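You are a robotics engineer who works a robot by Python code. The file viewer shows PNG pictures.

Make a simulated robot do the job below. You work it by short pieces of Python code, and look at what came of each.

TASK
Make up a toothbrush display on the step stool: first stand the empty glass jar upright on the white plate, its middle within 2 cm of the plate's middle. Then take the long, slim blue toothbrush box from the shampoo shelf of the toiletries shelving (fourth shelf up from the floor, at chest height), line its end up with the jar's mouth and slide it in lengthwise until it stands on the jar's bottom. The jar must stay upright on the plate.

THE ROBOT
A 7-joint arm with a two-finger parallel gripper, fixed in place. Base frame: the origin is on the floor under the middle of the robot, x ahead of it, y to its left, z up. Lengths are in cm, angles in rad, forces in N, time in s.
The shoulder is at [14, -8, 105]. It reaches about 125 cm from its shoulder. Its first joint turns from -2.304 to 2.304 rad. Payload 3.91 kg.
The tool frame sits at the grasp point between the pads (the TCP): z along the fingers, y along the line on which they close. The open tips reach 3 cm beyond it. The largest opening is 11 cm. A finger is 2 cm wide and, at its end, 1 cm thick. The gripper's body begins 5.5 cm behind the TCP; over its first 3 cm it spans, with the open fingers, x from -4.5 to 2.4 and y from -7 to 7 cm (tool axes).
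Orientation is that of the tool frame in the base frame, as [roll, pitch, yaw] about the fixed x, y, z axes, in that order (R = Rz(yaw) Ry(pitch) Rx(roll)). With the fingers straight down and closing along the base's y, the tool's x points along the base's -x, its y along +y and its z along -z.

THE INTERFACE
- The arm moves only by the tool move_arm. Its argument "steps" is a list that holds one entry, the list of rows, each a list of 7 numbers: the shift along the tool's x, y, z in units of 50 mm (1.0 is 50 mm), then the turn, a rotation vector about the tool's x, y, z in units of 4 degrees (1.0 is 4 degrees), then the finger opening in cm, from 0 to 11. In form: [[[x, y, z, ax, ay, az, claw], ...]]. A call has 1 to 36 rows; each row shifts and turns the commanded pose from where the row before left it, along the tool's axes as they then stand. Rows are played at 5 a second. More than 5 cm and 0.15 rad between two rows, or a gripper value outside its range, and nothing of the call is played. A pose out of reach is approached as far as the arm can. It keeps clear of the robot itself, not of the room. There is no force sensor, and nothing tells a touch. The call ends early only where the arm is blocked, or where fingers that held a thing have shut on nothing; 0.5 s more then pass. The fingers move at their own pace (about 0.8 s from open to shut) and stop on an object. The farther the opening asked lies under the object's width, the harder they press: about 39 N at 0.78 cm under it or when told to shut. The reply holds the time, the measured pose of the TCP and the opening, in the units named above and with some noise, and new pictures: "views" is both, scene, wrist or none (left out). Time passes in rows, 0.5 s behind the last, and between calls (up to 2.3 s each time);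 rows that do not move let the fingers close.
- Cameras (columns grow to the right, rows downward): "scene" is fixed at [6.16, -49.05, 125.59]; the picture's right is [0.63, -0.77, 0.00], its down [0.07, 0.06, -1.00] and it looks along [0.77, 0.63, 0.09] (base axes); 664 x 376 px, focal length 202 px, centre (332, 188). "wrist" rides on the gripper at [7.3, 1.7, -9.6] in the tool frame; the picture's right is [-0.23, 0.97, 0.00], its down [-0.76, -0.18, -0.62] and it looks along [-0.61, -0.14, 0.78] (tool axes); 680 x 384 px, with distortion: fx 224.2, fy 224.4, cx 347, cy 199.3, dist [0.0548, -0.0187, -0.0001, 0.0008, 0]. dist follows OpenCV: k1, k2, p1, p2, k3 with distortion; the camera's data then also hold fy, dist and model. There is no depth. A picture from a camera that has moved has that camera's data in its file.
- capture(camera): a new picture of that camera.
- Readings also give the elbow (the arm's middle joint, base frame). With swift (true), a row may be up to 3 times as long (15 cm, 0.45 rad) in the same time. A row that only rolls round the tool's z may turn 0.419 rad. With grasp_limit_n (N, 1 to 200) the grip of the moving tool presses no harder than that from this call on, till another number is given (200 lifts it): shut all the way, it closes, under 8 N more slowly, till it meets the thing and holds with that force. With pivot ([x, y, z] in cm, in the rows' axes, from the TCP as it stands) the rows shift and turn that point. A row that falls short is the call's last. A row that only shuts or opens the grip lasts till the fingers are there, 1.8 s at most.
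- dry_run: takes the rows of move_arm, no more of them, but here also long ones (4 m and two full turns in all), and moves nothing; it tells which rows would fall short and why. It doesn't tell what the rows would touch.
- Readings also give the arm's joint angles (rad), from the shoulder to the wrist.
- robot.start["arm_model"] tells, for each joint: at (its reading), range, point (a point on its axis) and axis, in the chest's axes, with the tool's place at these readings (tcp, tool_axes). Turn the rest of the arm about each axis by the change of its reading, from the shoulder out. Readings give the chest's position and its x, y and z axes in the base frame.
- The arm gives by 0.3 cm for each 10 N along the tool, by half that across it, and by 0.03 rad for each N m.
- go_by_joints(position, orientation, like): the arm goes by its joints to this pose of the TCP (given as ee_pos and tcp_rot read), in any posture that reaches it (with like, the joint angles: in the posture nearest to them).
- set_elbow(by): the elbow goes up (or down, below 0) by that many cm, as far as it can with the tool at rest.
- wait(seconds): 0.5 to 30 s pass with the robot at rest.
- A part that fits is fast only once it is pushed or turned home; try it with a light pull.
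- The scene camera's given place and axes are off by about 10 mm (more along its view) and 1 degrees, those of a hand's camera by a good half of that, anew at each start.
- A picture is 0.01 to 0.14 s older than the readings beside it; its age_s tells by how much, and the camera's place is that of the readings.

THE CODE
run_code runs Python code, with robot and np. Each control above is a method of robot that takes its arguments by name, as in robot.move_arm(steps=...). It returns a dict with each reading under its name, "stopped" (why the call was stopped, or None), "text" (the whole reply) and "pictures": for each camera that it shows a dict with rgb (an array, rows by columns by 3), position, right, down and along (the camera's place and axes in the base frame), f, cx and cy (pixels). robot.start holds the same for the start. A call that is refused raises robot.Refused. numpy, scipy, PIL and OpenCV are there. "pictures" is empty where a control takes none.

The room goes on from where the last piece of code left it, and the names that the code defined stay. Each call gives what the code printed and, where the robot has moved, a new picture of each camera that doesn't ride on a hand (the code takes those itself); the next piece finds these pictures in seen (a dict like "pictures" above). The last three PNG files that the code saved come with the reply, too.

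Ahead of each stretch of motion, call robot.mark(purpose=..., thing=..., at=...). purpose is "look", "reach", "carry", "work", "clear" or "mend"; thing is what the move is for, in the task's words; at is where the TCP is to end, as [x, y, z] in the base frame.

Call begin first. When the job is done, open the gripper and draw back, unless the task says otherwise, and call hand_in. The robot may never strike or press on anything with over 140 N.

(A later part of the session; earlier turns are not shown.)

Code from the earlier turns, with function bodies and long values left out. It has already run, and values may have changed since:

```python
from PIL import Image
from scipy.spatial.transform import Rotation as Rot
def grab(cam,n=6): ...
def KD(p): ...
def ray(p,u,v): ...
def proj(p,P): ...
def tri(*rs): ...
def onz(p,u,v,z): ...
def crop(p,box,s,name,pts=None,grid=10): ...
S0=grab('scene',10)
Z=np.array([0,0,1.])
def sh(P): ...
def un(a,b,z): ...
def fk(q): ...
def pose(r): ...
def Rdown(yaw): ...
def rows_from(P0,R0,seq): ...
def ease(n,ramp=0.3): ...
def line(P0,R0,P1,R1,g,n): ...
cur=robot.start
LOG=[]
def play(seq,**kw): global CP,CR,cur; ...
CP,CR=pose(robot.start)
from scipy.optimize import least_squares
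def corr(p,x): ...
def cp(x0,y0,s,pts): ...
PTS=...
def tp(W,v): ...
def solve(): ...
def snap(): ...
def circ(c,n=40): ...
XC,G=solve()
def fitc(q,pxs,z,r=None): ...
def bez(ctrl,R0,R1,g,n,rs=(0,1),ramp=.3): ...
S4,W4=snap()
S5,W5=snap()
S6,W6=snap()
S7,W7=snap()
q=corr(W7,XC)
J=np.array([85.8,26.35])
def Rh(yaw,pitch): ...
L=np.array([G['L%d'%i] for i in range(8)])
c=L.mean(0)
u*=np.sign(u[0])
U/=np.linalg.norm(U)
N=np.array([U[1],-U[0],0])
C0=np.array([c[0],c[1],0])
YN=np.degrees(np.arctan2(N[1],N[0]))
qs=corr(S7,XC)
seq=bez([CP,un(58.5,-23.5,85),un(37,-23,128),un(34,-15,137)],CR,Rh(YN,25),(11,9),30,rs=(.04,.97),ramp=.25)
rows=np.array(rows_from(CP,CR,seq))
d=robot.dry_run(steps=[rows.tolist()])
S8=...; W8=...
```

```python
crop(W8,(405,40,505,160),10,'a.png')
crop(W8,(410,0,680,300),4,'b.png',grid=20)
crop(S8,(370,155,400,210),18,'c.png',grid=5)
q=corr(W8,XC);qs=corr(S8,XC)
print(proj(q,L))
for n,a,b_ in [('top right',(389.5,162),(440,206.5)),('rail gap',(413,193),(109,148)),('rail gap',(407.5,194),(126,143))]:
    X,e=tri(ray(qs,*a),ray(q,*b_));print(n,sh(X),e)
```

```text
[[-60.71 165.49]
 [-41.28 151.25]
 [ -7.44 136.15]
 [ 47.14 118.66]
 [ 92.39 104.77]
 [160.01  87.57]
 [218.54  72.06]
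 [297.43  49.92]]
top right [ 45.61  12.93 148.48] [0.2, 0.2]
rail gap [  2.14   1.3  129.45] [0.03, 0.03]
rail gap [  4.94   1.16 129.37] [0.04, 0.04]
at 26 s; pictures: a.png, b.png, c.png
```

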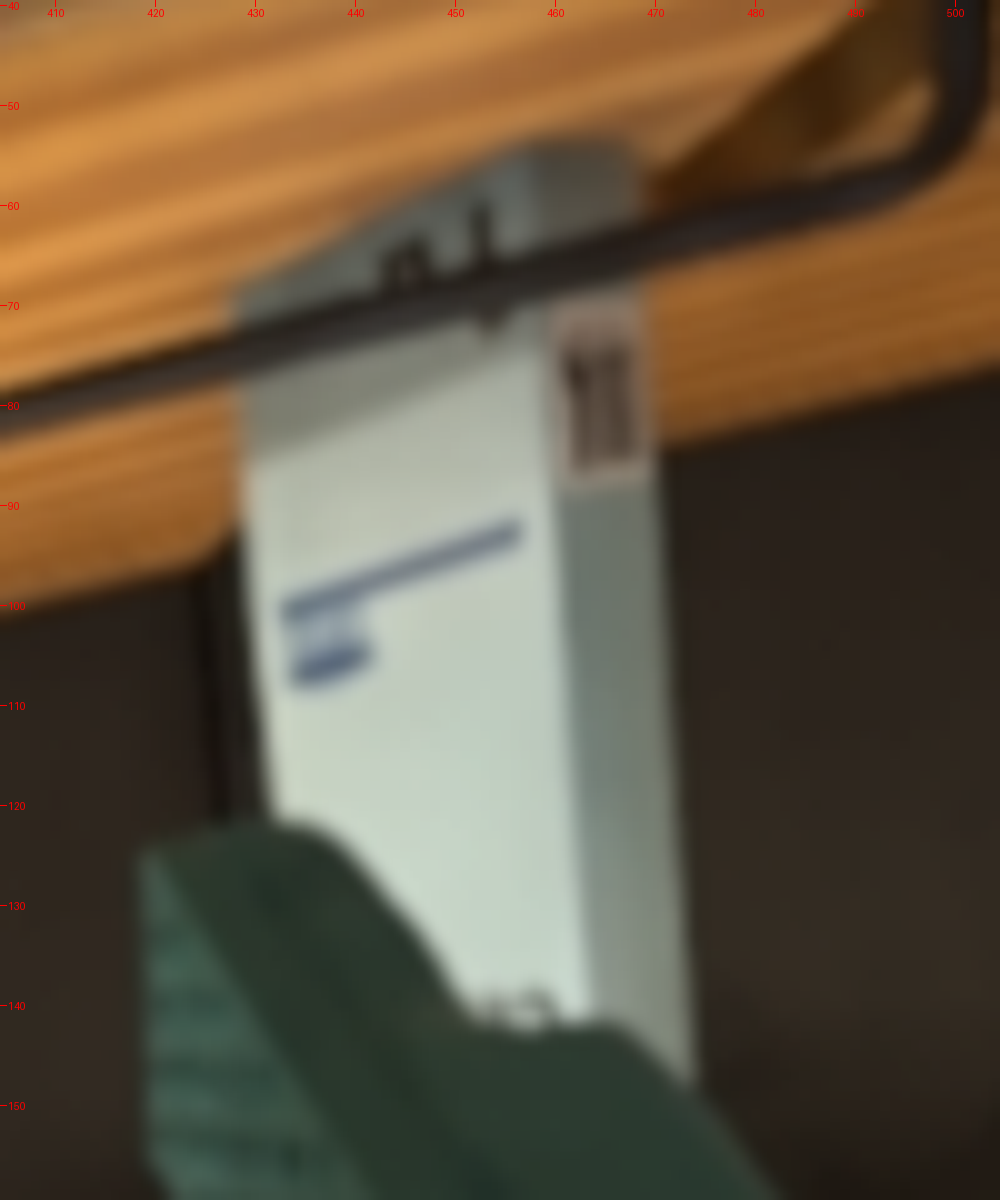

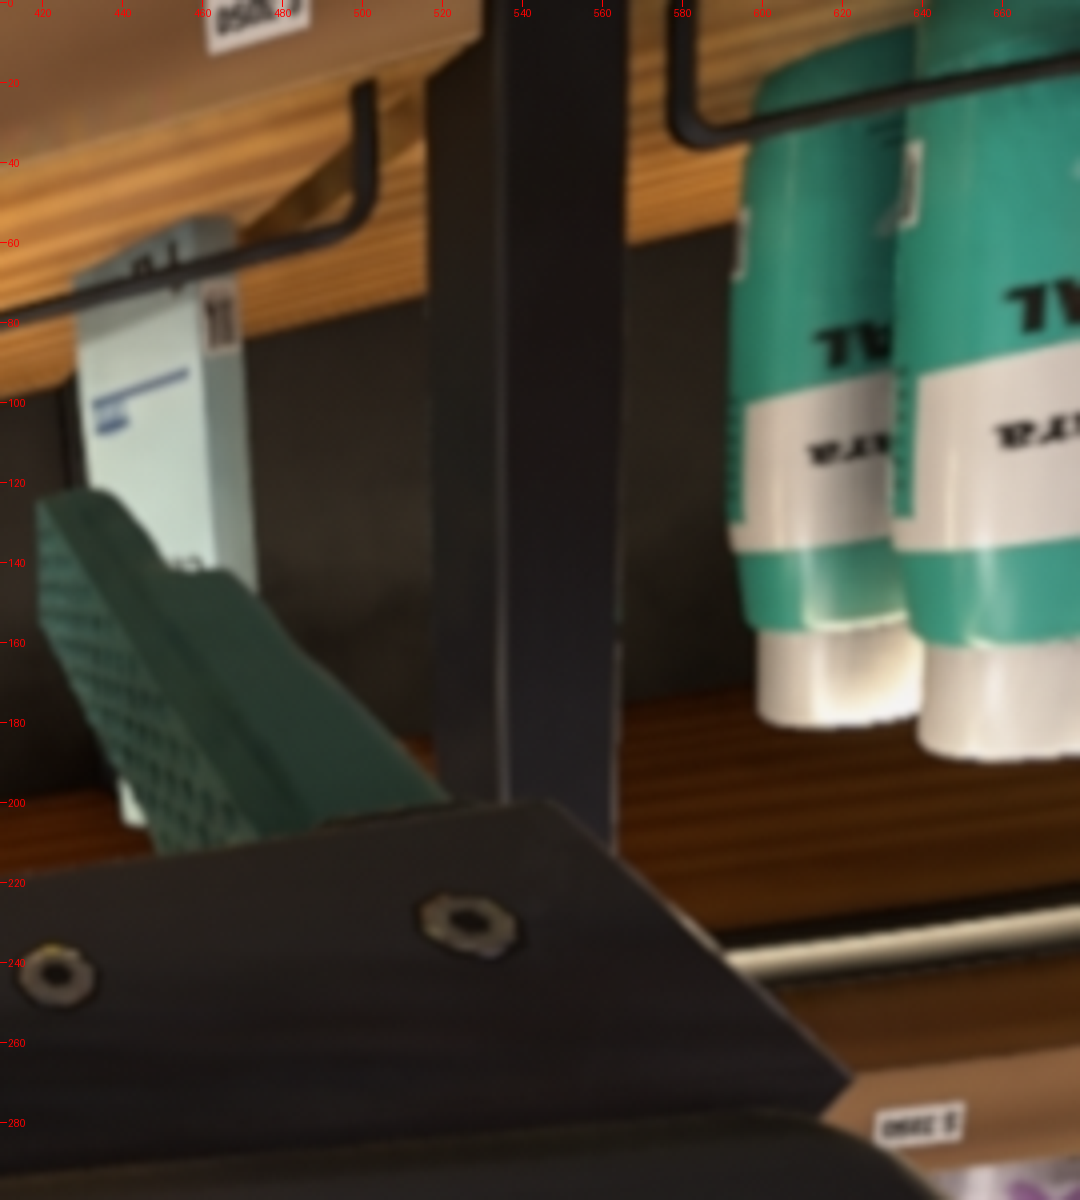

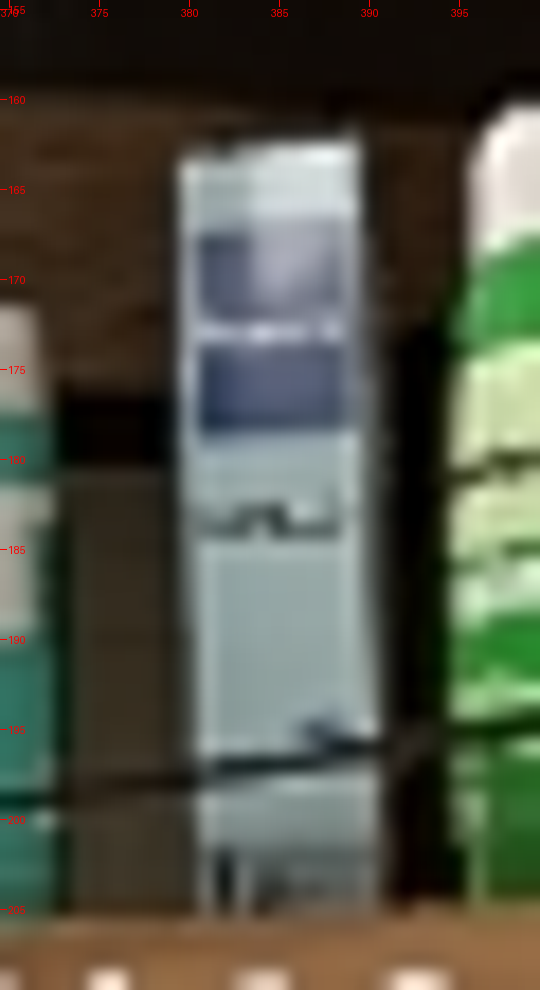

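```python
for k,px in zip(['L3','L4','L5','L6','L7'],[(52,119),(98,106),(163,89),(222,73),(301,52.5)]): PTS[k].append((W8,px))
PTS['L8']=[(S0,(369,210)),(W8,(383.5,29))]
PTS['btr']=[(S0,(389.5,162.2)),(W8,(440,206))]
PTS['head']=[(S0,(387.3,195)),(W8,(437.3,106))]
PTS['B']+= [(W7,(211.5,44)),(W5,(134,44))]
PTS['D']=[(S0,(337.3,344.7)),(W7,(290.5,181.5))]
XC,G=solve()
for k in G: print(k,G[k],sh(G[k][:3]))
q=corr(W8,XC);qs=corr(S8,XC)
def onb(p,u,v,bb):
    o,d=ray(p,u,v);return sh(o+d*((C0-o)@N+bb)/(d@N))
for z in (125.5,126,126.5):
    P=np.array([sh(onz(q,*px,z)) for px in [(427.5,68.3),(457.5,53),(467.7,53.7)]])
    e1=P[0]-P[1];e2=P[2]-P[1]
    print(z,P[:,:2].tolist(),np.linalg.norm(e1),np.linalg.norm(e2),np.degrees(np.arctan2(e1[0],e1[1])),np.degrees(np.arctan2(e2[0],e2[1])),proj(qs,[un(*p) for p in P])[:,0])
print('post',onb(q,535,100,0),onb(q,565,100,0),onb(q,516.5,100,3),onb(q,516.5,100,4))
print('rail',onb(q,500,20,1.2),onb(q,498,56,1.2),onb(q,420,78,1.2),onb(q,300,106,1.2))
print('front edge',onb(q,529,9,0),onb(q,450,29,0))
print('upper',onb(q,639,281.5,0),onb(q,640,266,0),[onb(q,640,234,k) for k in (3,5,7)])
print('scene upper',onb(qs,361,151.5,0),onb(qs,383,130,0),[onb(qs,373,154,k) for k in (3,4,5)],[onb(qs,400,134,k) for k in (3,4,5)])
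```

```text
cam [-0.38  0.06 -0.38  0.4   0.57 -0.34 -0.03  0.61  0.16 -0.78  0.17 -0.45] rms 0.5161938235454009 max 2.0736719474041365
A [73.31 51.81 50.35] [ 69.62 -49.66  50.35]
B [88.32 10.83 49.96] [ 51.3  -10.05  49.96]
C [60.3  38.86 49.38] [ 51.25 -49.68  49.38]
rk [108.39  59.59   2.03] [ 99.94 -30.39   2.03]
L0 [ 37.79 -54.09 124.85] [-30.33   0.23 124.85]
L1 [ 44.03 -47.9  124.86] [-21.53   0.25 124.86]
L2 [ 50.12 -41.74 124.86] [-12.87   0.19 124.86]
L3 [ 57.17 -34.62 125.  ] [ -2.85   0.12 125.  ]
L4 [ 62.12 -29.62 124.97] [  4.18   0.09 124.97]
L5 [ 68.45 -23.37 124.95] [ 13.08   0.13 124.95]
L6 [ 73.74 -17.97 124.9 ] [ 20.64   0.04 124.9 ]
L7 [ 80.28 -11.42 124.92] [ 29.9    0.03 124.92]
L8 [ 86.46  -5.18 124.92] [ 38.67  -0.03 124.92]
btr [100.5   -9.32 148.7 ] [ 45.69  12.82 148.7 ]
head [100.24  -7.93 132.31] [ 46.49  11.65 132.31]
D [101.76  24.02  49.9 ] [70.13 -9.9  49.9 ]
plate [86.06 26.34 52.09 10.09] [ 60.65 -22.62  52.09]
rim [70.56 37.13 60.74  3.6 ] [ 57.3  -41.22  60.74]
bot [70.44 37.08 50.75  3.75] [ 57.18 -41.26  50.75]
bot2 [75.96 37.36 50.73  4.03] [ 61.29 -37.56  50.73]
125.5 [[47.26795394775559, 18.06045173894632], [50.482763250958854, 13.475441036885421], [52.687062007430136, 15.438876062783747]] 5.599760887214311 2.951950221244457 -35.036461253853005 48.30758686474171 [399.46 388.11 390.12]
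126 [[46.65453147366625, 15.732142377200407], [49.70278287522155, 11.38467912804995], [51.79287785135749, 13.246389420972706]] 5.309639659129204 2.7990109367494833 -35.03646125385302 48.307586864741744 [395.46 384.69 386.7 ]
126.5 [[46.04110899957693, 13.403833015454493], [48.922802499484256, 9.293917219214483], [50.89869369528483, 11.053902779161662]] 5.019518431044088 2.646071652254488 -35.03646125385302 48.30758686474163 [391.38 381.21 383.2 ]
post [ 52.4   -0.   134.75] [ 55.06   0.   135.37] [ 52.43   3.   134.27] [ 53.     4.   134.24]
rail [ 49.99   1.2  126.55] [ 49.73   1.2  129.68] [ 41.97   1.2  129.86] [ 28.14   1.2  129.71]
front edge [ 51.86  -0.   126.66] [ 44.91  -0.   126.5 ]
upper [ 63.11  -0.   157.19] [ 63.04   0.   155.15] [array([ 65.76,   3.  , 152.9 ]), array([ 67.79,   5.  , 154.09]), array([ 69.82,   7.  , 155.28])]
scene upper [ 52.02   0.   155.4 ] [ 19.61   0.   154.23] [array([ 41.18,   3.  , 151.2 ]), array([ 44.29,   4.  , 152.08]), array([ 47.41,   5.  , 152.97])] [array([ 12.24,   3.  , 150.07]), array([ 14.37,   4.  , 150.92]), array([ 16.49,   5.  , 151.76])]
at 26 s; pictures: none, as the robot has not moved
```

```python
def boxc(x):
    a,b_,th,w,t,z0,z1=x;th=np.radians(th)
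    f=np.sin(th)*U+np.cos(th)*N; l=np.cross(Z,f)
    c=un(a,b_,0)
    return {(i,j,k):c+i*w/2*l+j*t/2*f+(z1 if k else z0)*Z for i in(-1,1) for j in(-1,1) for k in (0,1)}
def dline(p,A,B,px):
    o,d=ray(p,*px);n=np.cross(A-o,B-o);n/=np.linalg.norm(n);return (d@n)*p['f']
def resb(x):
    B=boxc(x);r=[]
    for k,px in [((-1,-1,0),(427.5,68.3)),((1,-1,0),(457.5,53)),((1,1,0),(467.7,53.7)),((-1,-1,1),(440,206))]: r+=list(proj(q,B[k])[0]-px)
    for k,px in [((-1,-1,1),(389.5,162.2)),((1,-1,1),(379.3,163))]: r+=list(2*(proj(qs,B[k])[0]-px))
    for k,px in [((-1,-1),(431.5,120)),((1,-1),(463,138)),((1,1),(473.7,145))]: r.append(dline(q,B[k+(0,)],B[k+(1,)],px))
    for k,px in [((-1,-1),(390.7,200)),((1,-1),(380.4,200))]: r.append(2*dline(qs,B[k+(0,)],B[k+(1,)],px))
    return r
s=least_squares(resb,[48.3,11.7,53,5,2.6,126.6,148.7]);BX=s.x;print(BX,s.fun)
crop(S8,(350,60,500,170),8,'a.png',pts=proj(qs,[un(a,bb,z) for a in range(-20,53,4) for bb,z in [(6.5,155),(0,155.2)]]))
crop(W8,(580,200,680,300),10,'b.png',pts=proj(q,[un(a,bb,z) for a in range(55,80,1) for bb,z in [(6.5,155),(0,155.2)]]))
crop(W8,(0,260,140,384),8,'c.png',pts=proj(q,[un(a,bb,z) for a in range(-20,30,2) for bb,z in [(6.5,155),(0,155.2)]]))
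```

```text
[ 48.19  11.52  54.11   5.03   2.24 126.64 148.72] [-0.66  0.44  0.08  0.26  0.31 -0.62  0.56 -0.25  0.03 -0.41  0.6   0.14  0.13 -0.02 -0.49  0.49  0.18]
at 26 s; pictures: a.png, b.png, c.png
```

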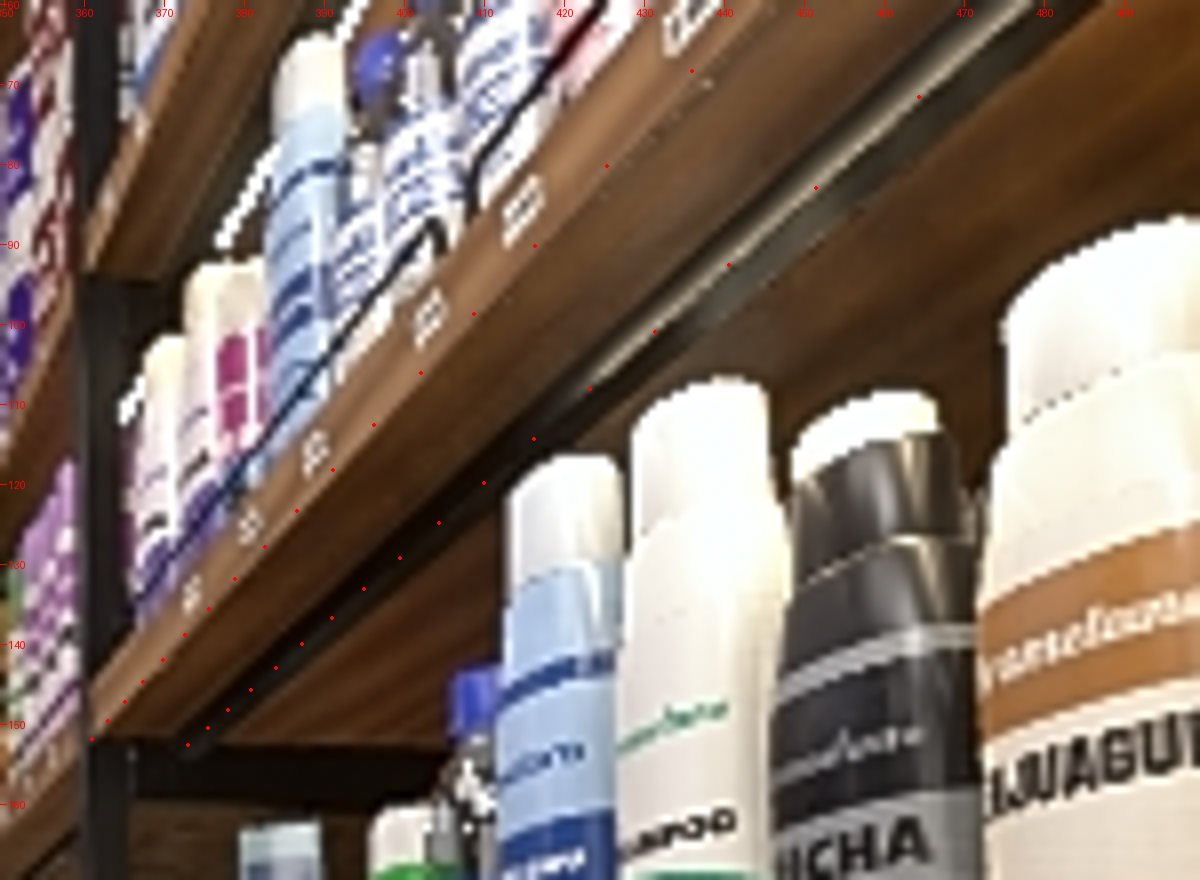

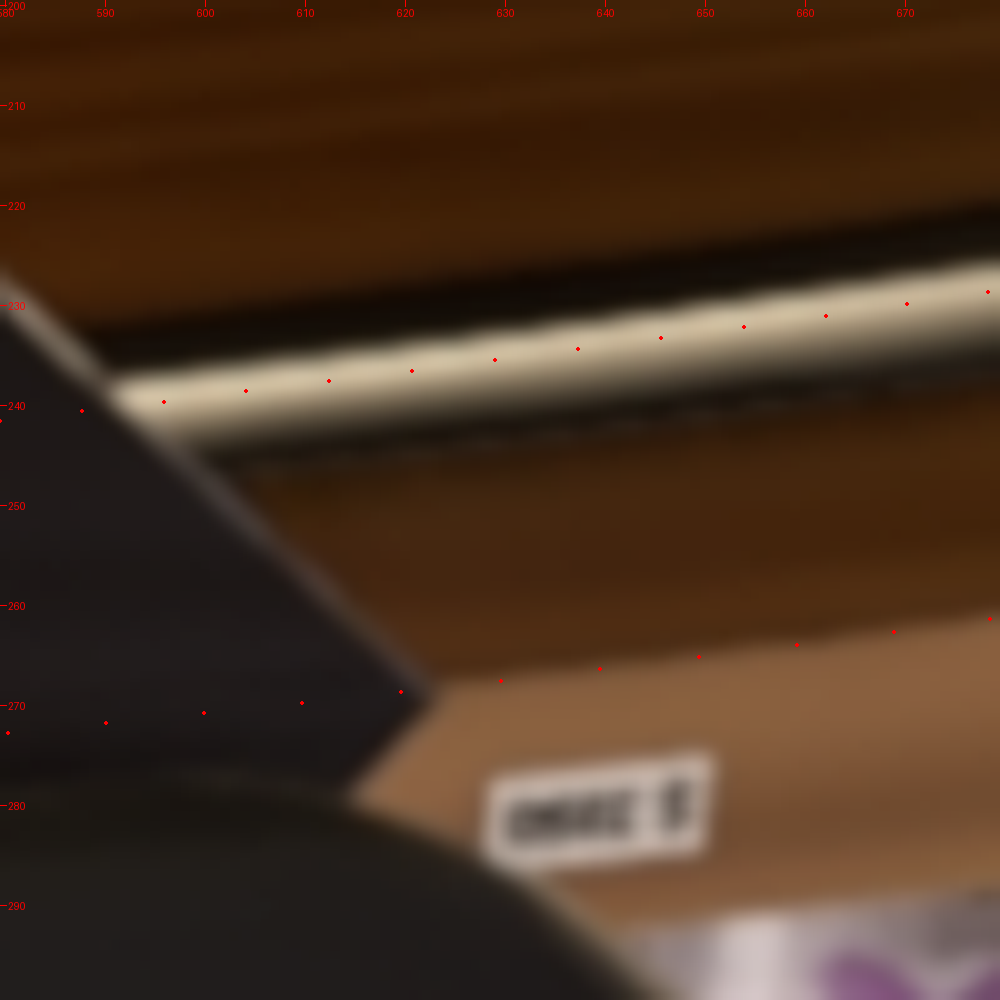

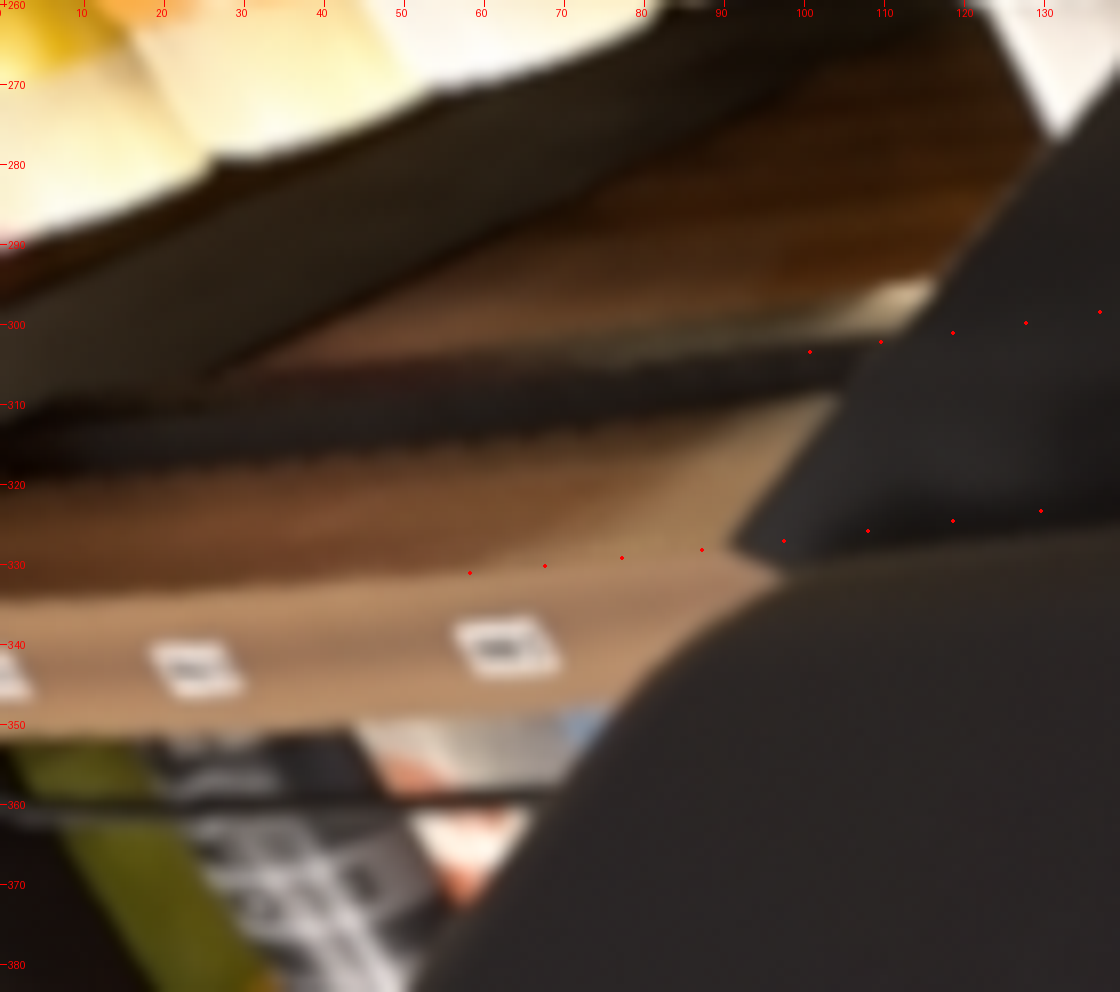

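```python
th=BX[2];F=np.sin(np.radians(th))*U+np.cos(np.radians(th))*N
GP=un(BX[0],BX[1],141.2);RG=Rh(YN+th,5)
PG=GP-9*F
seq=bez([CP,un(34.5,-8,140),PG-5*F,PG],CR,RG,(9,8.5),15,rs=(0,.9))
full=seq+line(PG,RG,GP,RG,8.5,4)
rows=np.array(rows_from(CP,CR,full));print(np.linalg.norm(rows[:,:3],axis=1).max(),np.linalg.norm(rows[:,3:6],axis=1).max()*4)
d=robot.dry_run(steps=[rows.tolist()]);print(d['text'])
if d['text'].startswith('every row'):
    robot.mark(purpose='reach',thing='blue toothbrush box',at=GP.tolist())
    play(seq)
    S9,W9=snap();q9=corr(W9,XC)
    crop(W9,(0,0,680,384),2,'a.png',grid=50,pts=proj(q9,list(boxc(BX).values())))
    crop(S9,(290,120,420,220),8,'c.png')
```

```text
0.5594365850470175 5.426641794307697
every row is in reach
t: 31.2
ee_pos: [92.31, -7.97, 141.08]
tcp_rot: [-3.11, 1.484, -2.954]
gripper_width: 8.49
joint angles: [-1.93, -0.422, -1.681, 1.859, -2.768, 0.312, 2.367]
elbow: [26.3, -27.64, 154.01]
joints allow a turn about the tool's z of: [2.094, -5.411]
chest position: [13.99, -0.0, 105.02]
chest axes: [[1.0, 0.0004, -0.0001], [-0.0004, 1.0, 0.0], [0.0001, 0.0, 1.0]]
stopped None err [-0.16  0.09 -0.12] [-0.15 -0.05 -0.1 ]
at 31 s; pictures: scene, a.png, c.png
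```

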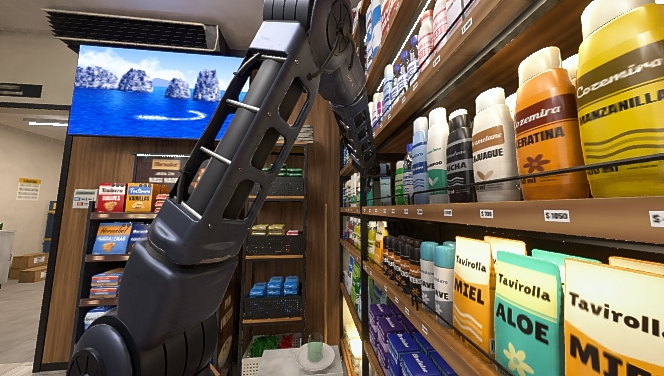

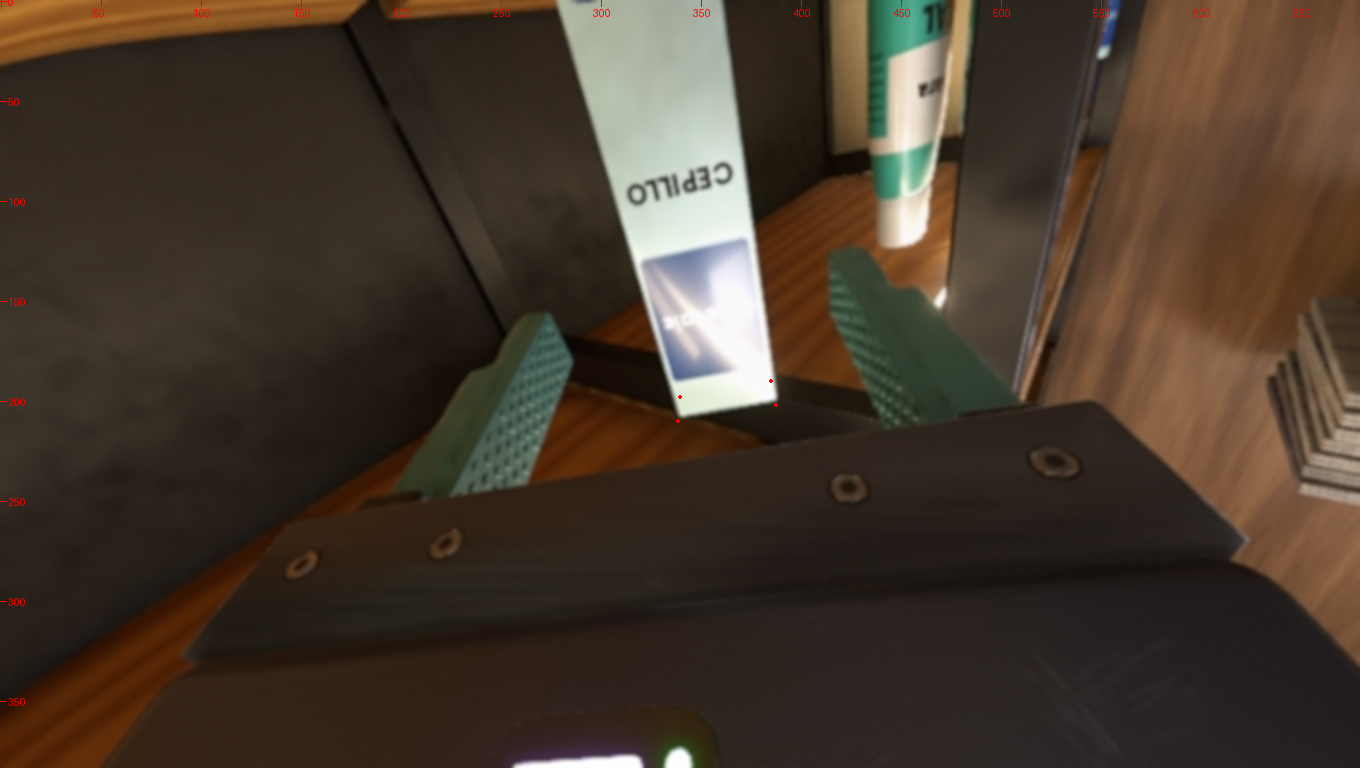

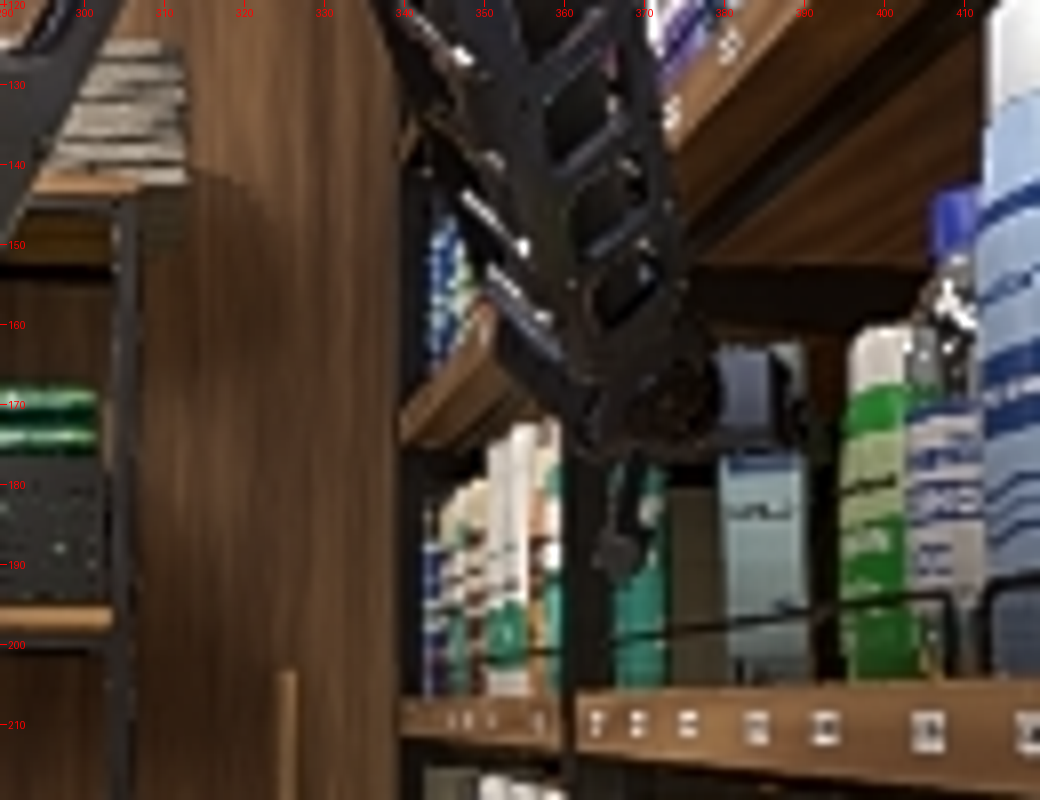

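```python
from scipy.ndimage import map_coordinates,gaussian_filter1d
def edgepts(p,A,B,n=12,w=5,lin=False):
    g=p['rgb'].astype(float).mean(2)
    if lin: g=(g/255)**2.2
    A=np.array(A,float);B=np.array(B,float);t=(B-A)/np.linalg.norm(B-A);nn=np.array([-t[1],t[0]]);out=[]
    s=np.arange(-w,w+.01,.1)
    for a in np.linspace(0,1,n):
        c=A+(B-A)*a
        pr=np.mean([map_coordinates(g,[(c+k*t)[1]+s*nn[1],(c+k*t)[0]+s*nn[0]],order=3,mode='nearest') for k in(-1,0,1)],0)
        dd=np.abs(gaussian_filter1d(pr,5,order=1,mode='nearest'));out.append(c+s[dd.argmax()]*nn)
    return np.array(out)
EL=edgepts(W9,(283,15),(335,195),lin=True);ER=edgepts(W9,(362,10),(386,190),lin=True);ET=edgepts(W9,(344,207.5),(383,200.5),8,4,lin=True)
def resb2(x):
    B=boxc(x);r=list(np.array(resb(x))*.7)
    r+=[dline(q9,B[-1,-1,0],B[-1,-1,1],px)*.5 for px in EL]+[dline(q9,B[1,-1,0],B[1,-1,1],px)*.5 for px in ER]+[dline(q9,B[1,-1,1],B[-1,-1,1],px)*.6 for px in ET]
    return r
s=least_squares(resb2,BX);print(s.x,s.fun);BX2=s.x
P=np.array([sh(onz(q9,*px,148.6)) for px in ET]);pf=np.polyfit(P[:,1],P[:,0],1);print('top edge yaw',90+np.degrees(np.arctan(pf[0])))
E2=edgepts(W9,(324,129.5),(371,119.5),10,4,lin=True);P=np.array([sh(onz(q9,*px,140.5)) for px in E2]);pf=np.polyfit(P[:,1],P[:,0],1);print('band yaw',90+np.degrees(np.arctan(pf[0])))
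print(sh(fk(cur['joint angles'])[2]))
crop(W9,(260,0,440,230),5,'a.png',pts=np.r_[EL,ER,ET,E2],grid=20)
```

```text
[ 48.22  11.43  53.35   4.9    2.17 126.66 148.44] [ 0.13  0.1   0.41  0.2   0.22 -0.34  0.82 -1.08 -0.49  0.5   0.34  0.87  0.55  0.22 -0.35  0.85  0.22 -0.22 -0.21 -0.19 -0.21 -0.15 -0.17 -0.1
 -0.17 -0.05  0.08  0.06 -0.07 -0.02 -0.09  0.   -0.06 -0.09  0.02  0.   -0.05 -0.05 -0.13 -0.02 -0.03  0.27  0.23  0.25  0.28  0.18  0.08  0.11
  0.13]
top edge yaw 54.126421389791275
band yaw 54.36402960392845
[[-14.63 -49.22  88.04]
 [-14.63 -49.22 105.04]
 [-17.38 -43.16 119.84]
 [-19.93 -26.79 154.17]
 [ -5.55 -18.59 153.18]
 [ 24.2   -5.88 142.91]
 [ 29.84  -1.77 142.3 ]]
at 31 s; pictures: a.png
```

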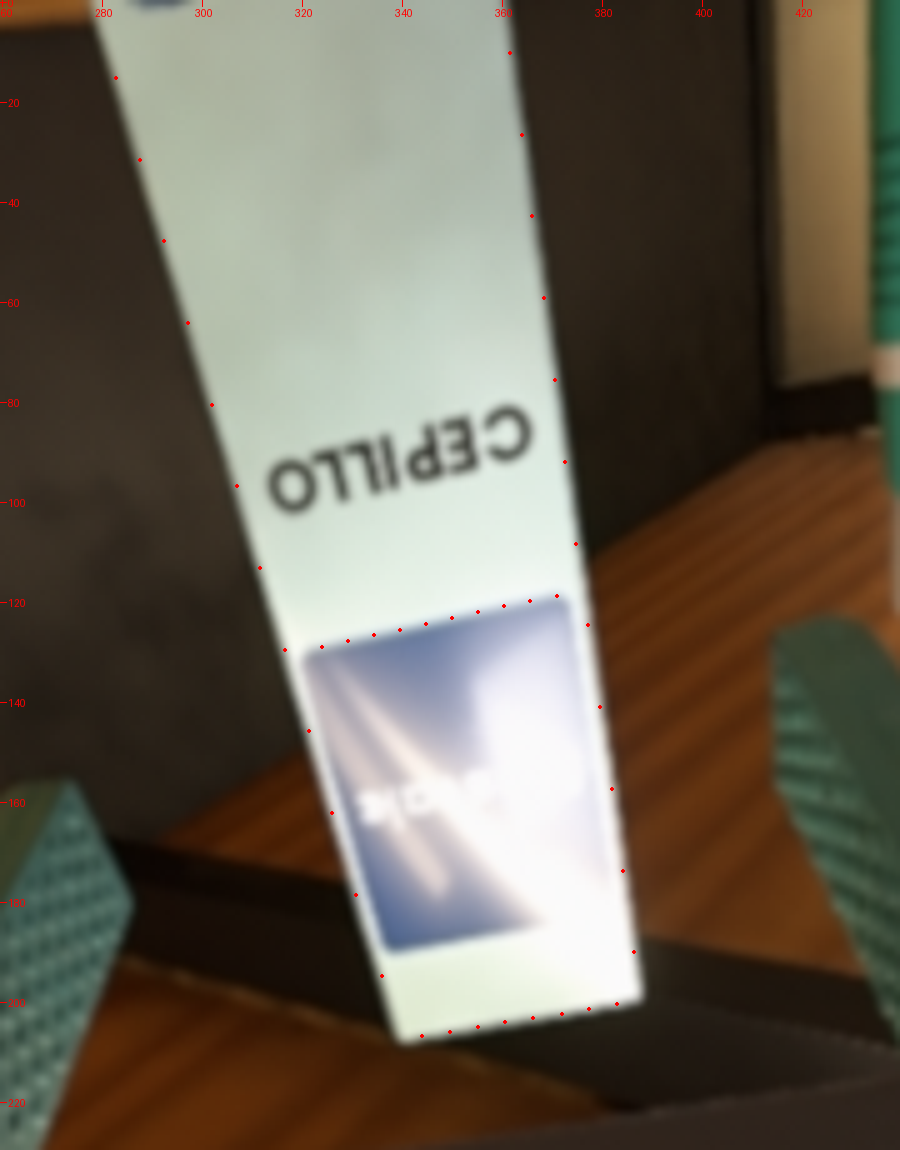

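```python
GP=un(BX2[0],BX2[1],141.2)
seq=line(CP,CR,GP,RG,8,6);seq=[(P,R,g) for (P,R,_),g in zip(seq,[8.5,8.5,8.5,8,7.5,7])]
out=line(GP,RG,GP+4.7*Z-F,RG,7,3)+bez([GP+4.7*Z-F,un(42,5,145.9),un(40,-10,145.9)],RG,Rh(YN+30,5),7,12,rs=(.3,1))
d=robot.dry_run(steps=[rows_from(CP,CR,seq+out)]);print(d['text'])
if d['text'].startswith('every row'):
    play(seq)
    S10,W10=snap();q10=corr(W10,XC)
    B=boxc(BX2)
    crop(W10,(0,0,680,384),2,'a.png',grid=50,pts=proj(q10,[B[i,-1,0]+Z*h for i in(-1,1) for h in range(7,22)]))
    crop(S10,(290,120,420,220),8,'c.png')
```

```text
every row is in reach
t: 32.9
ee_pos: [101.17, -6.58, 140.96]
tcp_rot: [-3.123, 1.479, -2.97]
gripper_width: 6.99
joint angles: [-2.196, -0.606, -1.787, 1.656, -2.443, 0.353, 1.888]
elbow: [36.1, -31.02, 148.82]
joints allow a turn about the tool's z of: [1.92, -5.236]
chest position: [13.99, -0.0, 105.02]
chest axes: [[1.0, 0.0004, -0.0001], [-0.0004, 1.0, 0.0001], [0.0001, -0.0001, 1.0]]
stopped None err [-0.14 -0.03 -0.24] [-0.14  0.24 -0.27]
at 33 s; pictures: scene, a.png, c.png
```

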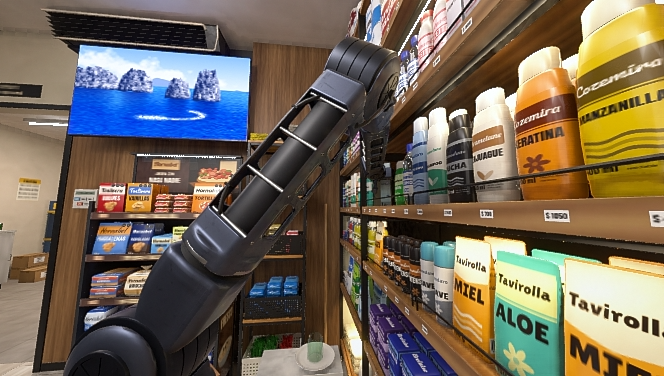

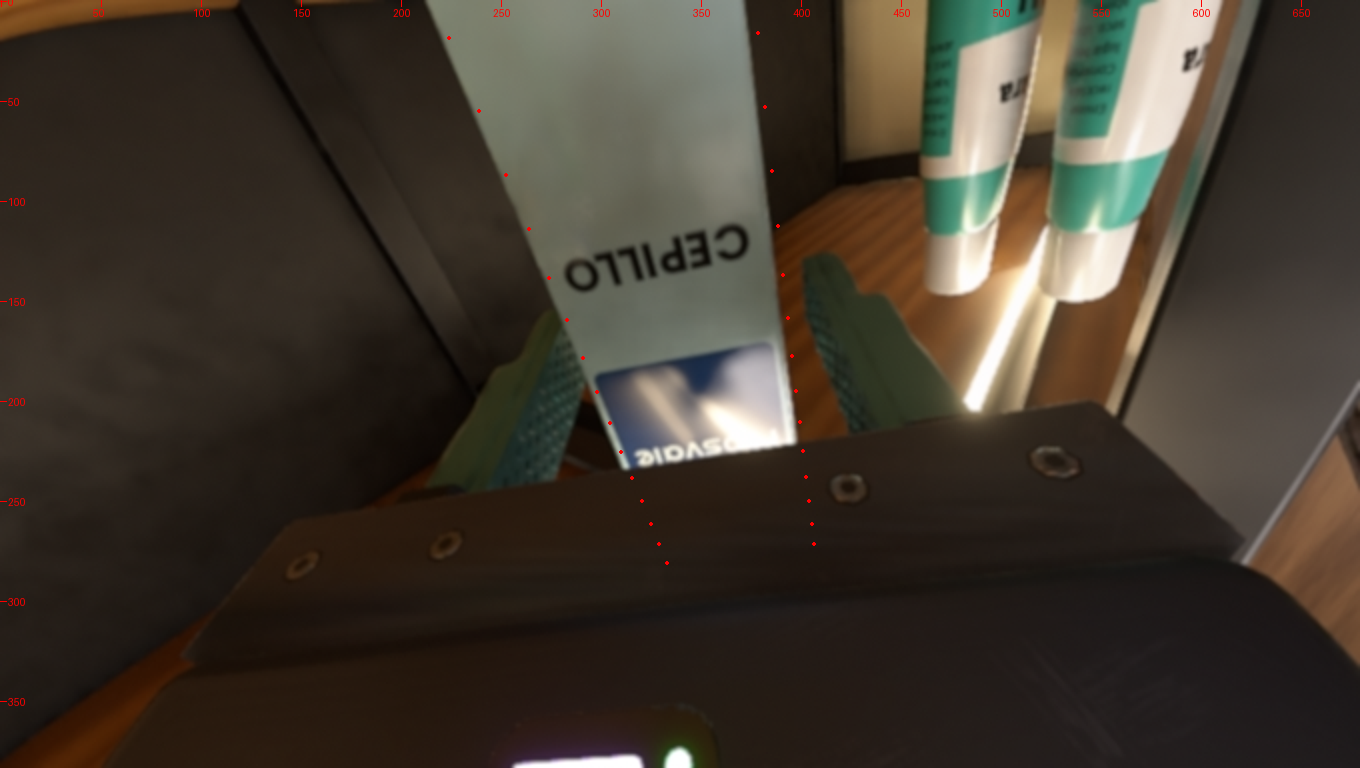

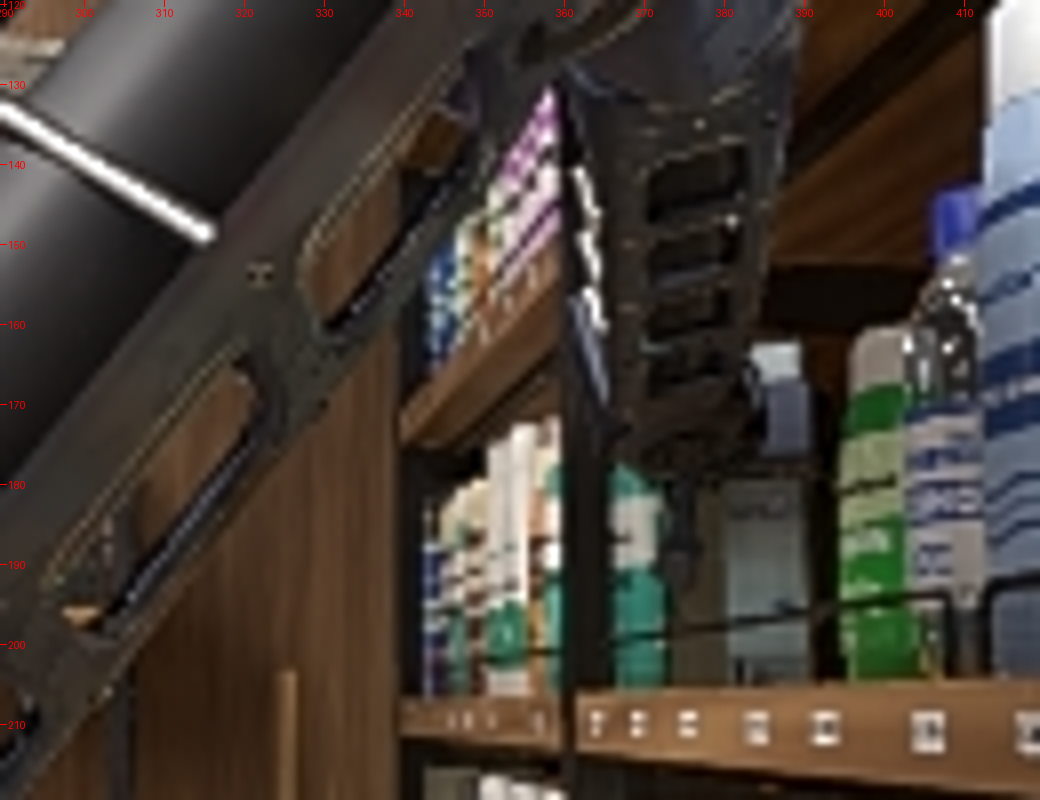

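```python
play([(CP.copy(),CR,0)],grasp_limit_n=15)
S11,W11=snap();q11=corr(W11,XC)
crop(W11,(150,0,520,270),4,'a.png',grid=20,pts=proj(q11,[B[i,-1,0]+Z*h for i in(-1,1) for h in range(7,22)]))
print(sh(fk(cur['joint angles'])[2]))
```

```text
t: 34.5
ee_pos: [101.19, -6.61, 141.02]
tcp_rot: [3.138, 1.48, -2.992]
gripper_width: 4.93
joint angles: [-2.196, -0.606, -1.789, 1.655, -2.44, 0.349, 1.887]
elbow: [36.1, -31.02, 148.82]
joints allow a turn about the tool's z of: [1.92, -5.236]
chest position: [13.98, -0.0, 105.02]
chest axes: [[1.0, 0.0004, 0.0], [-0.0004, 1.0, 0.0], [0.0, 0.0, 1.0]]
stopped None err [-0.12 -0.06 -0.18] [-0.01  0.2  -0.27]
[[-14.63 -49.22  88.04]
 [-14.63 -49.22 105.04]
 [-16.1  -40.09 118.37]
 [-15.35 -17.32 148.94]
 [ -0.38 -10.2  149.47]
 [ 31.53  -0.64 142.95]
 [ 37.17   3.46 142.3 ]]
at 35 s; pictures: scene, a.png
```

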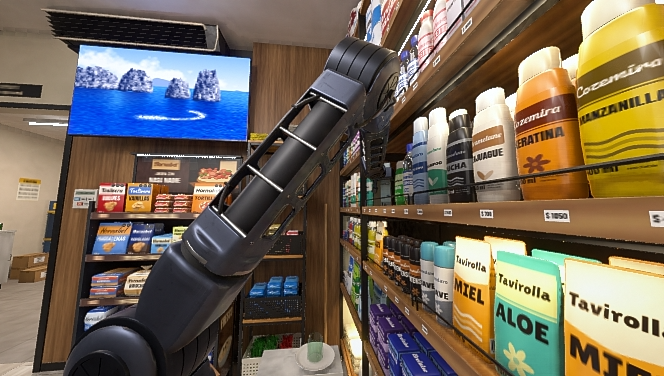

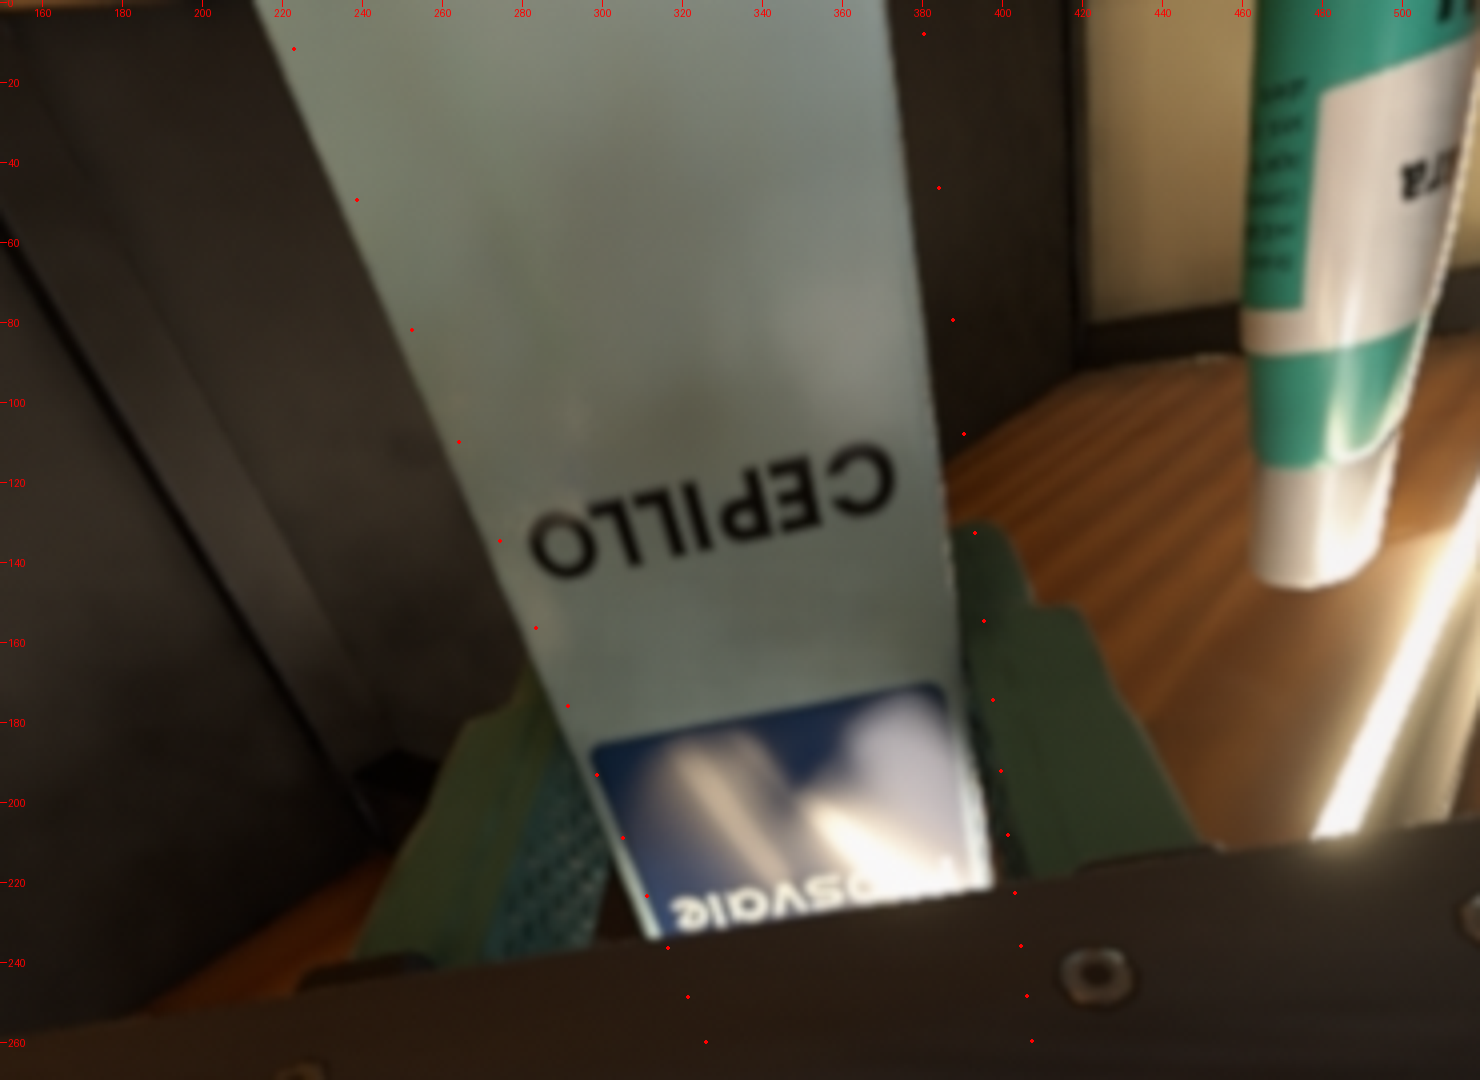

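```python
GRASP=(np.mean([pose(r)[0] for r in LOG[-2:]],0),pose(cur)[1])
zl=141.2+4.7
seq=bez([CP,CP+2.5*Z,un(46.8,9.8,zl),un(44.5,7,zl),un(42.5,1,zl),un(42.5,-6,zl),un(44,-12,zl)],CR,Rh(YN+28,5),0,16,rs=(.08,1))
for P,R,g in seq: print(sh(P),round(np.degrees(np.arctan2(R[1,2],R[0,2]))-YN,1))
Jp=np.array([85.8,26.35,0])
for yy in (0,15,30):
    s2=bez([seq[-1][0],un(48,-21,141),Jp+100*Z,Jp+79*Z],seq[-1][1],Rh(YN+yy,5),0,17)
    s3=line(s2[-1][0],s2[-1][1],Jp+65*Z,s2[-1][1],0,3)
    print(yy,robot.dry_run(steps=[rows_from(CP,CR,seq+s2+s3)])['text'])
```

```text
[ 48.22  11.42 141.56] 54.1
[ 48.14  11.33 142.6 ] 54.1
[ 47.74  10.87 144.1 ] 53.3
[ 46.74   9.7  145.38] 51.2
[ 45.43   8.   145.86] 49.0
[ 44.36   6.05 145.9 ] 46.7
[ 43.59   3.97 145.9 ] 44.5
[ 43.07   1.8  145.9 ] 42.2
[ 42.76  -0.4  145.9 ] 39.9
[ 42.65  -2.62 145.9 ] 37.7
[ 42.74  -4.84 145.9 ] 35.4
[ 43.    -7.04 145.9 ] 33.1
[ 43.34  -9.04 145.9 ] 31.1
[ 43.67 -10.63 145.9 ] 29.4
[ 43.91 -11.65 145.9 ] 28.4
[ 44.  -12.  145.9] 28.0
0 every row is in reach
15 every row is in reach
30 every row is in reach
at 35 s; pictures: scene
```

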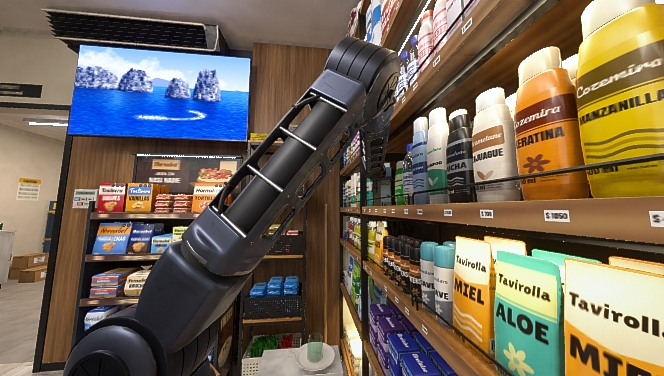

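```python
robot.mark(purpose='carry',thing='blue toothbrush box',at=[85.8,26.35,79])
play(seq)
S12,W12=snap()
crop(W12,(0,0,680,384),2,'a.png',grid=50)
crop(S12,(290,120,420,220),8,'c.png')
print(sh(fk(cur['joint angles'])[2]))
```

```text
t: 38.1
ee_pos: [81.57, 6.97, 145.74]
tcp_rot: [-3.127, 1.483, 2.855]
gripper_width: 4.93
joint angles: [-1.758, -0.056, -1.3, 1.906, -1.827, 0.792, 1.934]
elbow: [18.63, -8.8, 159.3]
joints allow a turn about the tool's z of: [1.396, -4.887]
chest position: [13.98, 0.01, 105.02]
chest axes: [[1.0, 0.0004, 0.0], [-0.0004, 1.0, 0.0], [0.0, 0.0, 1.0]]
stopped None err [-0.21 -0.09 -0.16] [-0.06  0.05 -0.18]
[[-14.63 -49.22  88.04]
 [-14.63 -49.22 105.04]
 [-15.15 -48.47 121.24]
 [-12.12 -45.28 159.11]
 [  3.58 -40.02 158.3 ]
 [ 34.29 -30.25 147.63]
 [ 37.56 -24.09 147.02]]
at 38 s; pictures: scene, a.png, c.png
```

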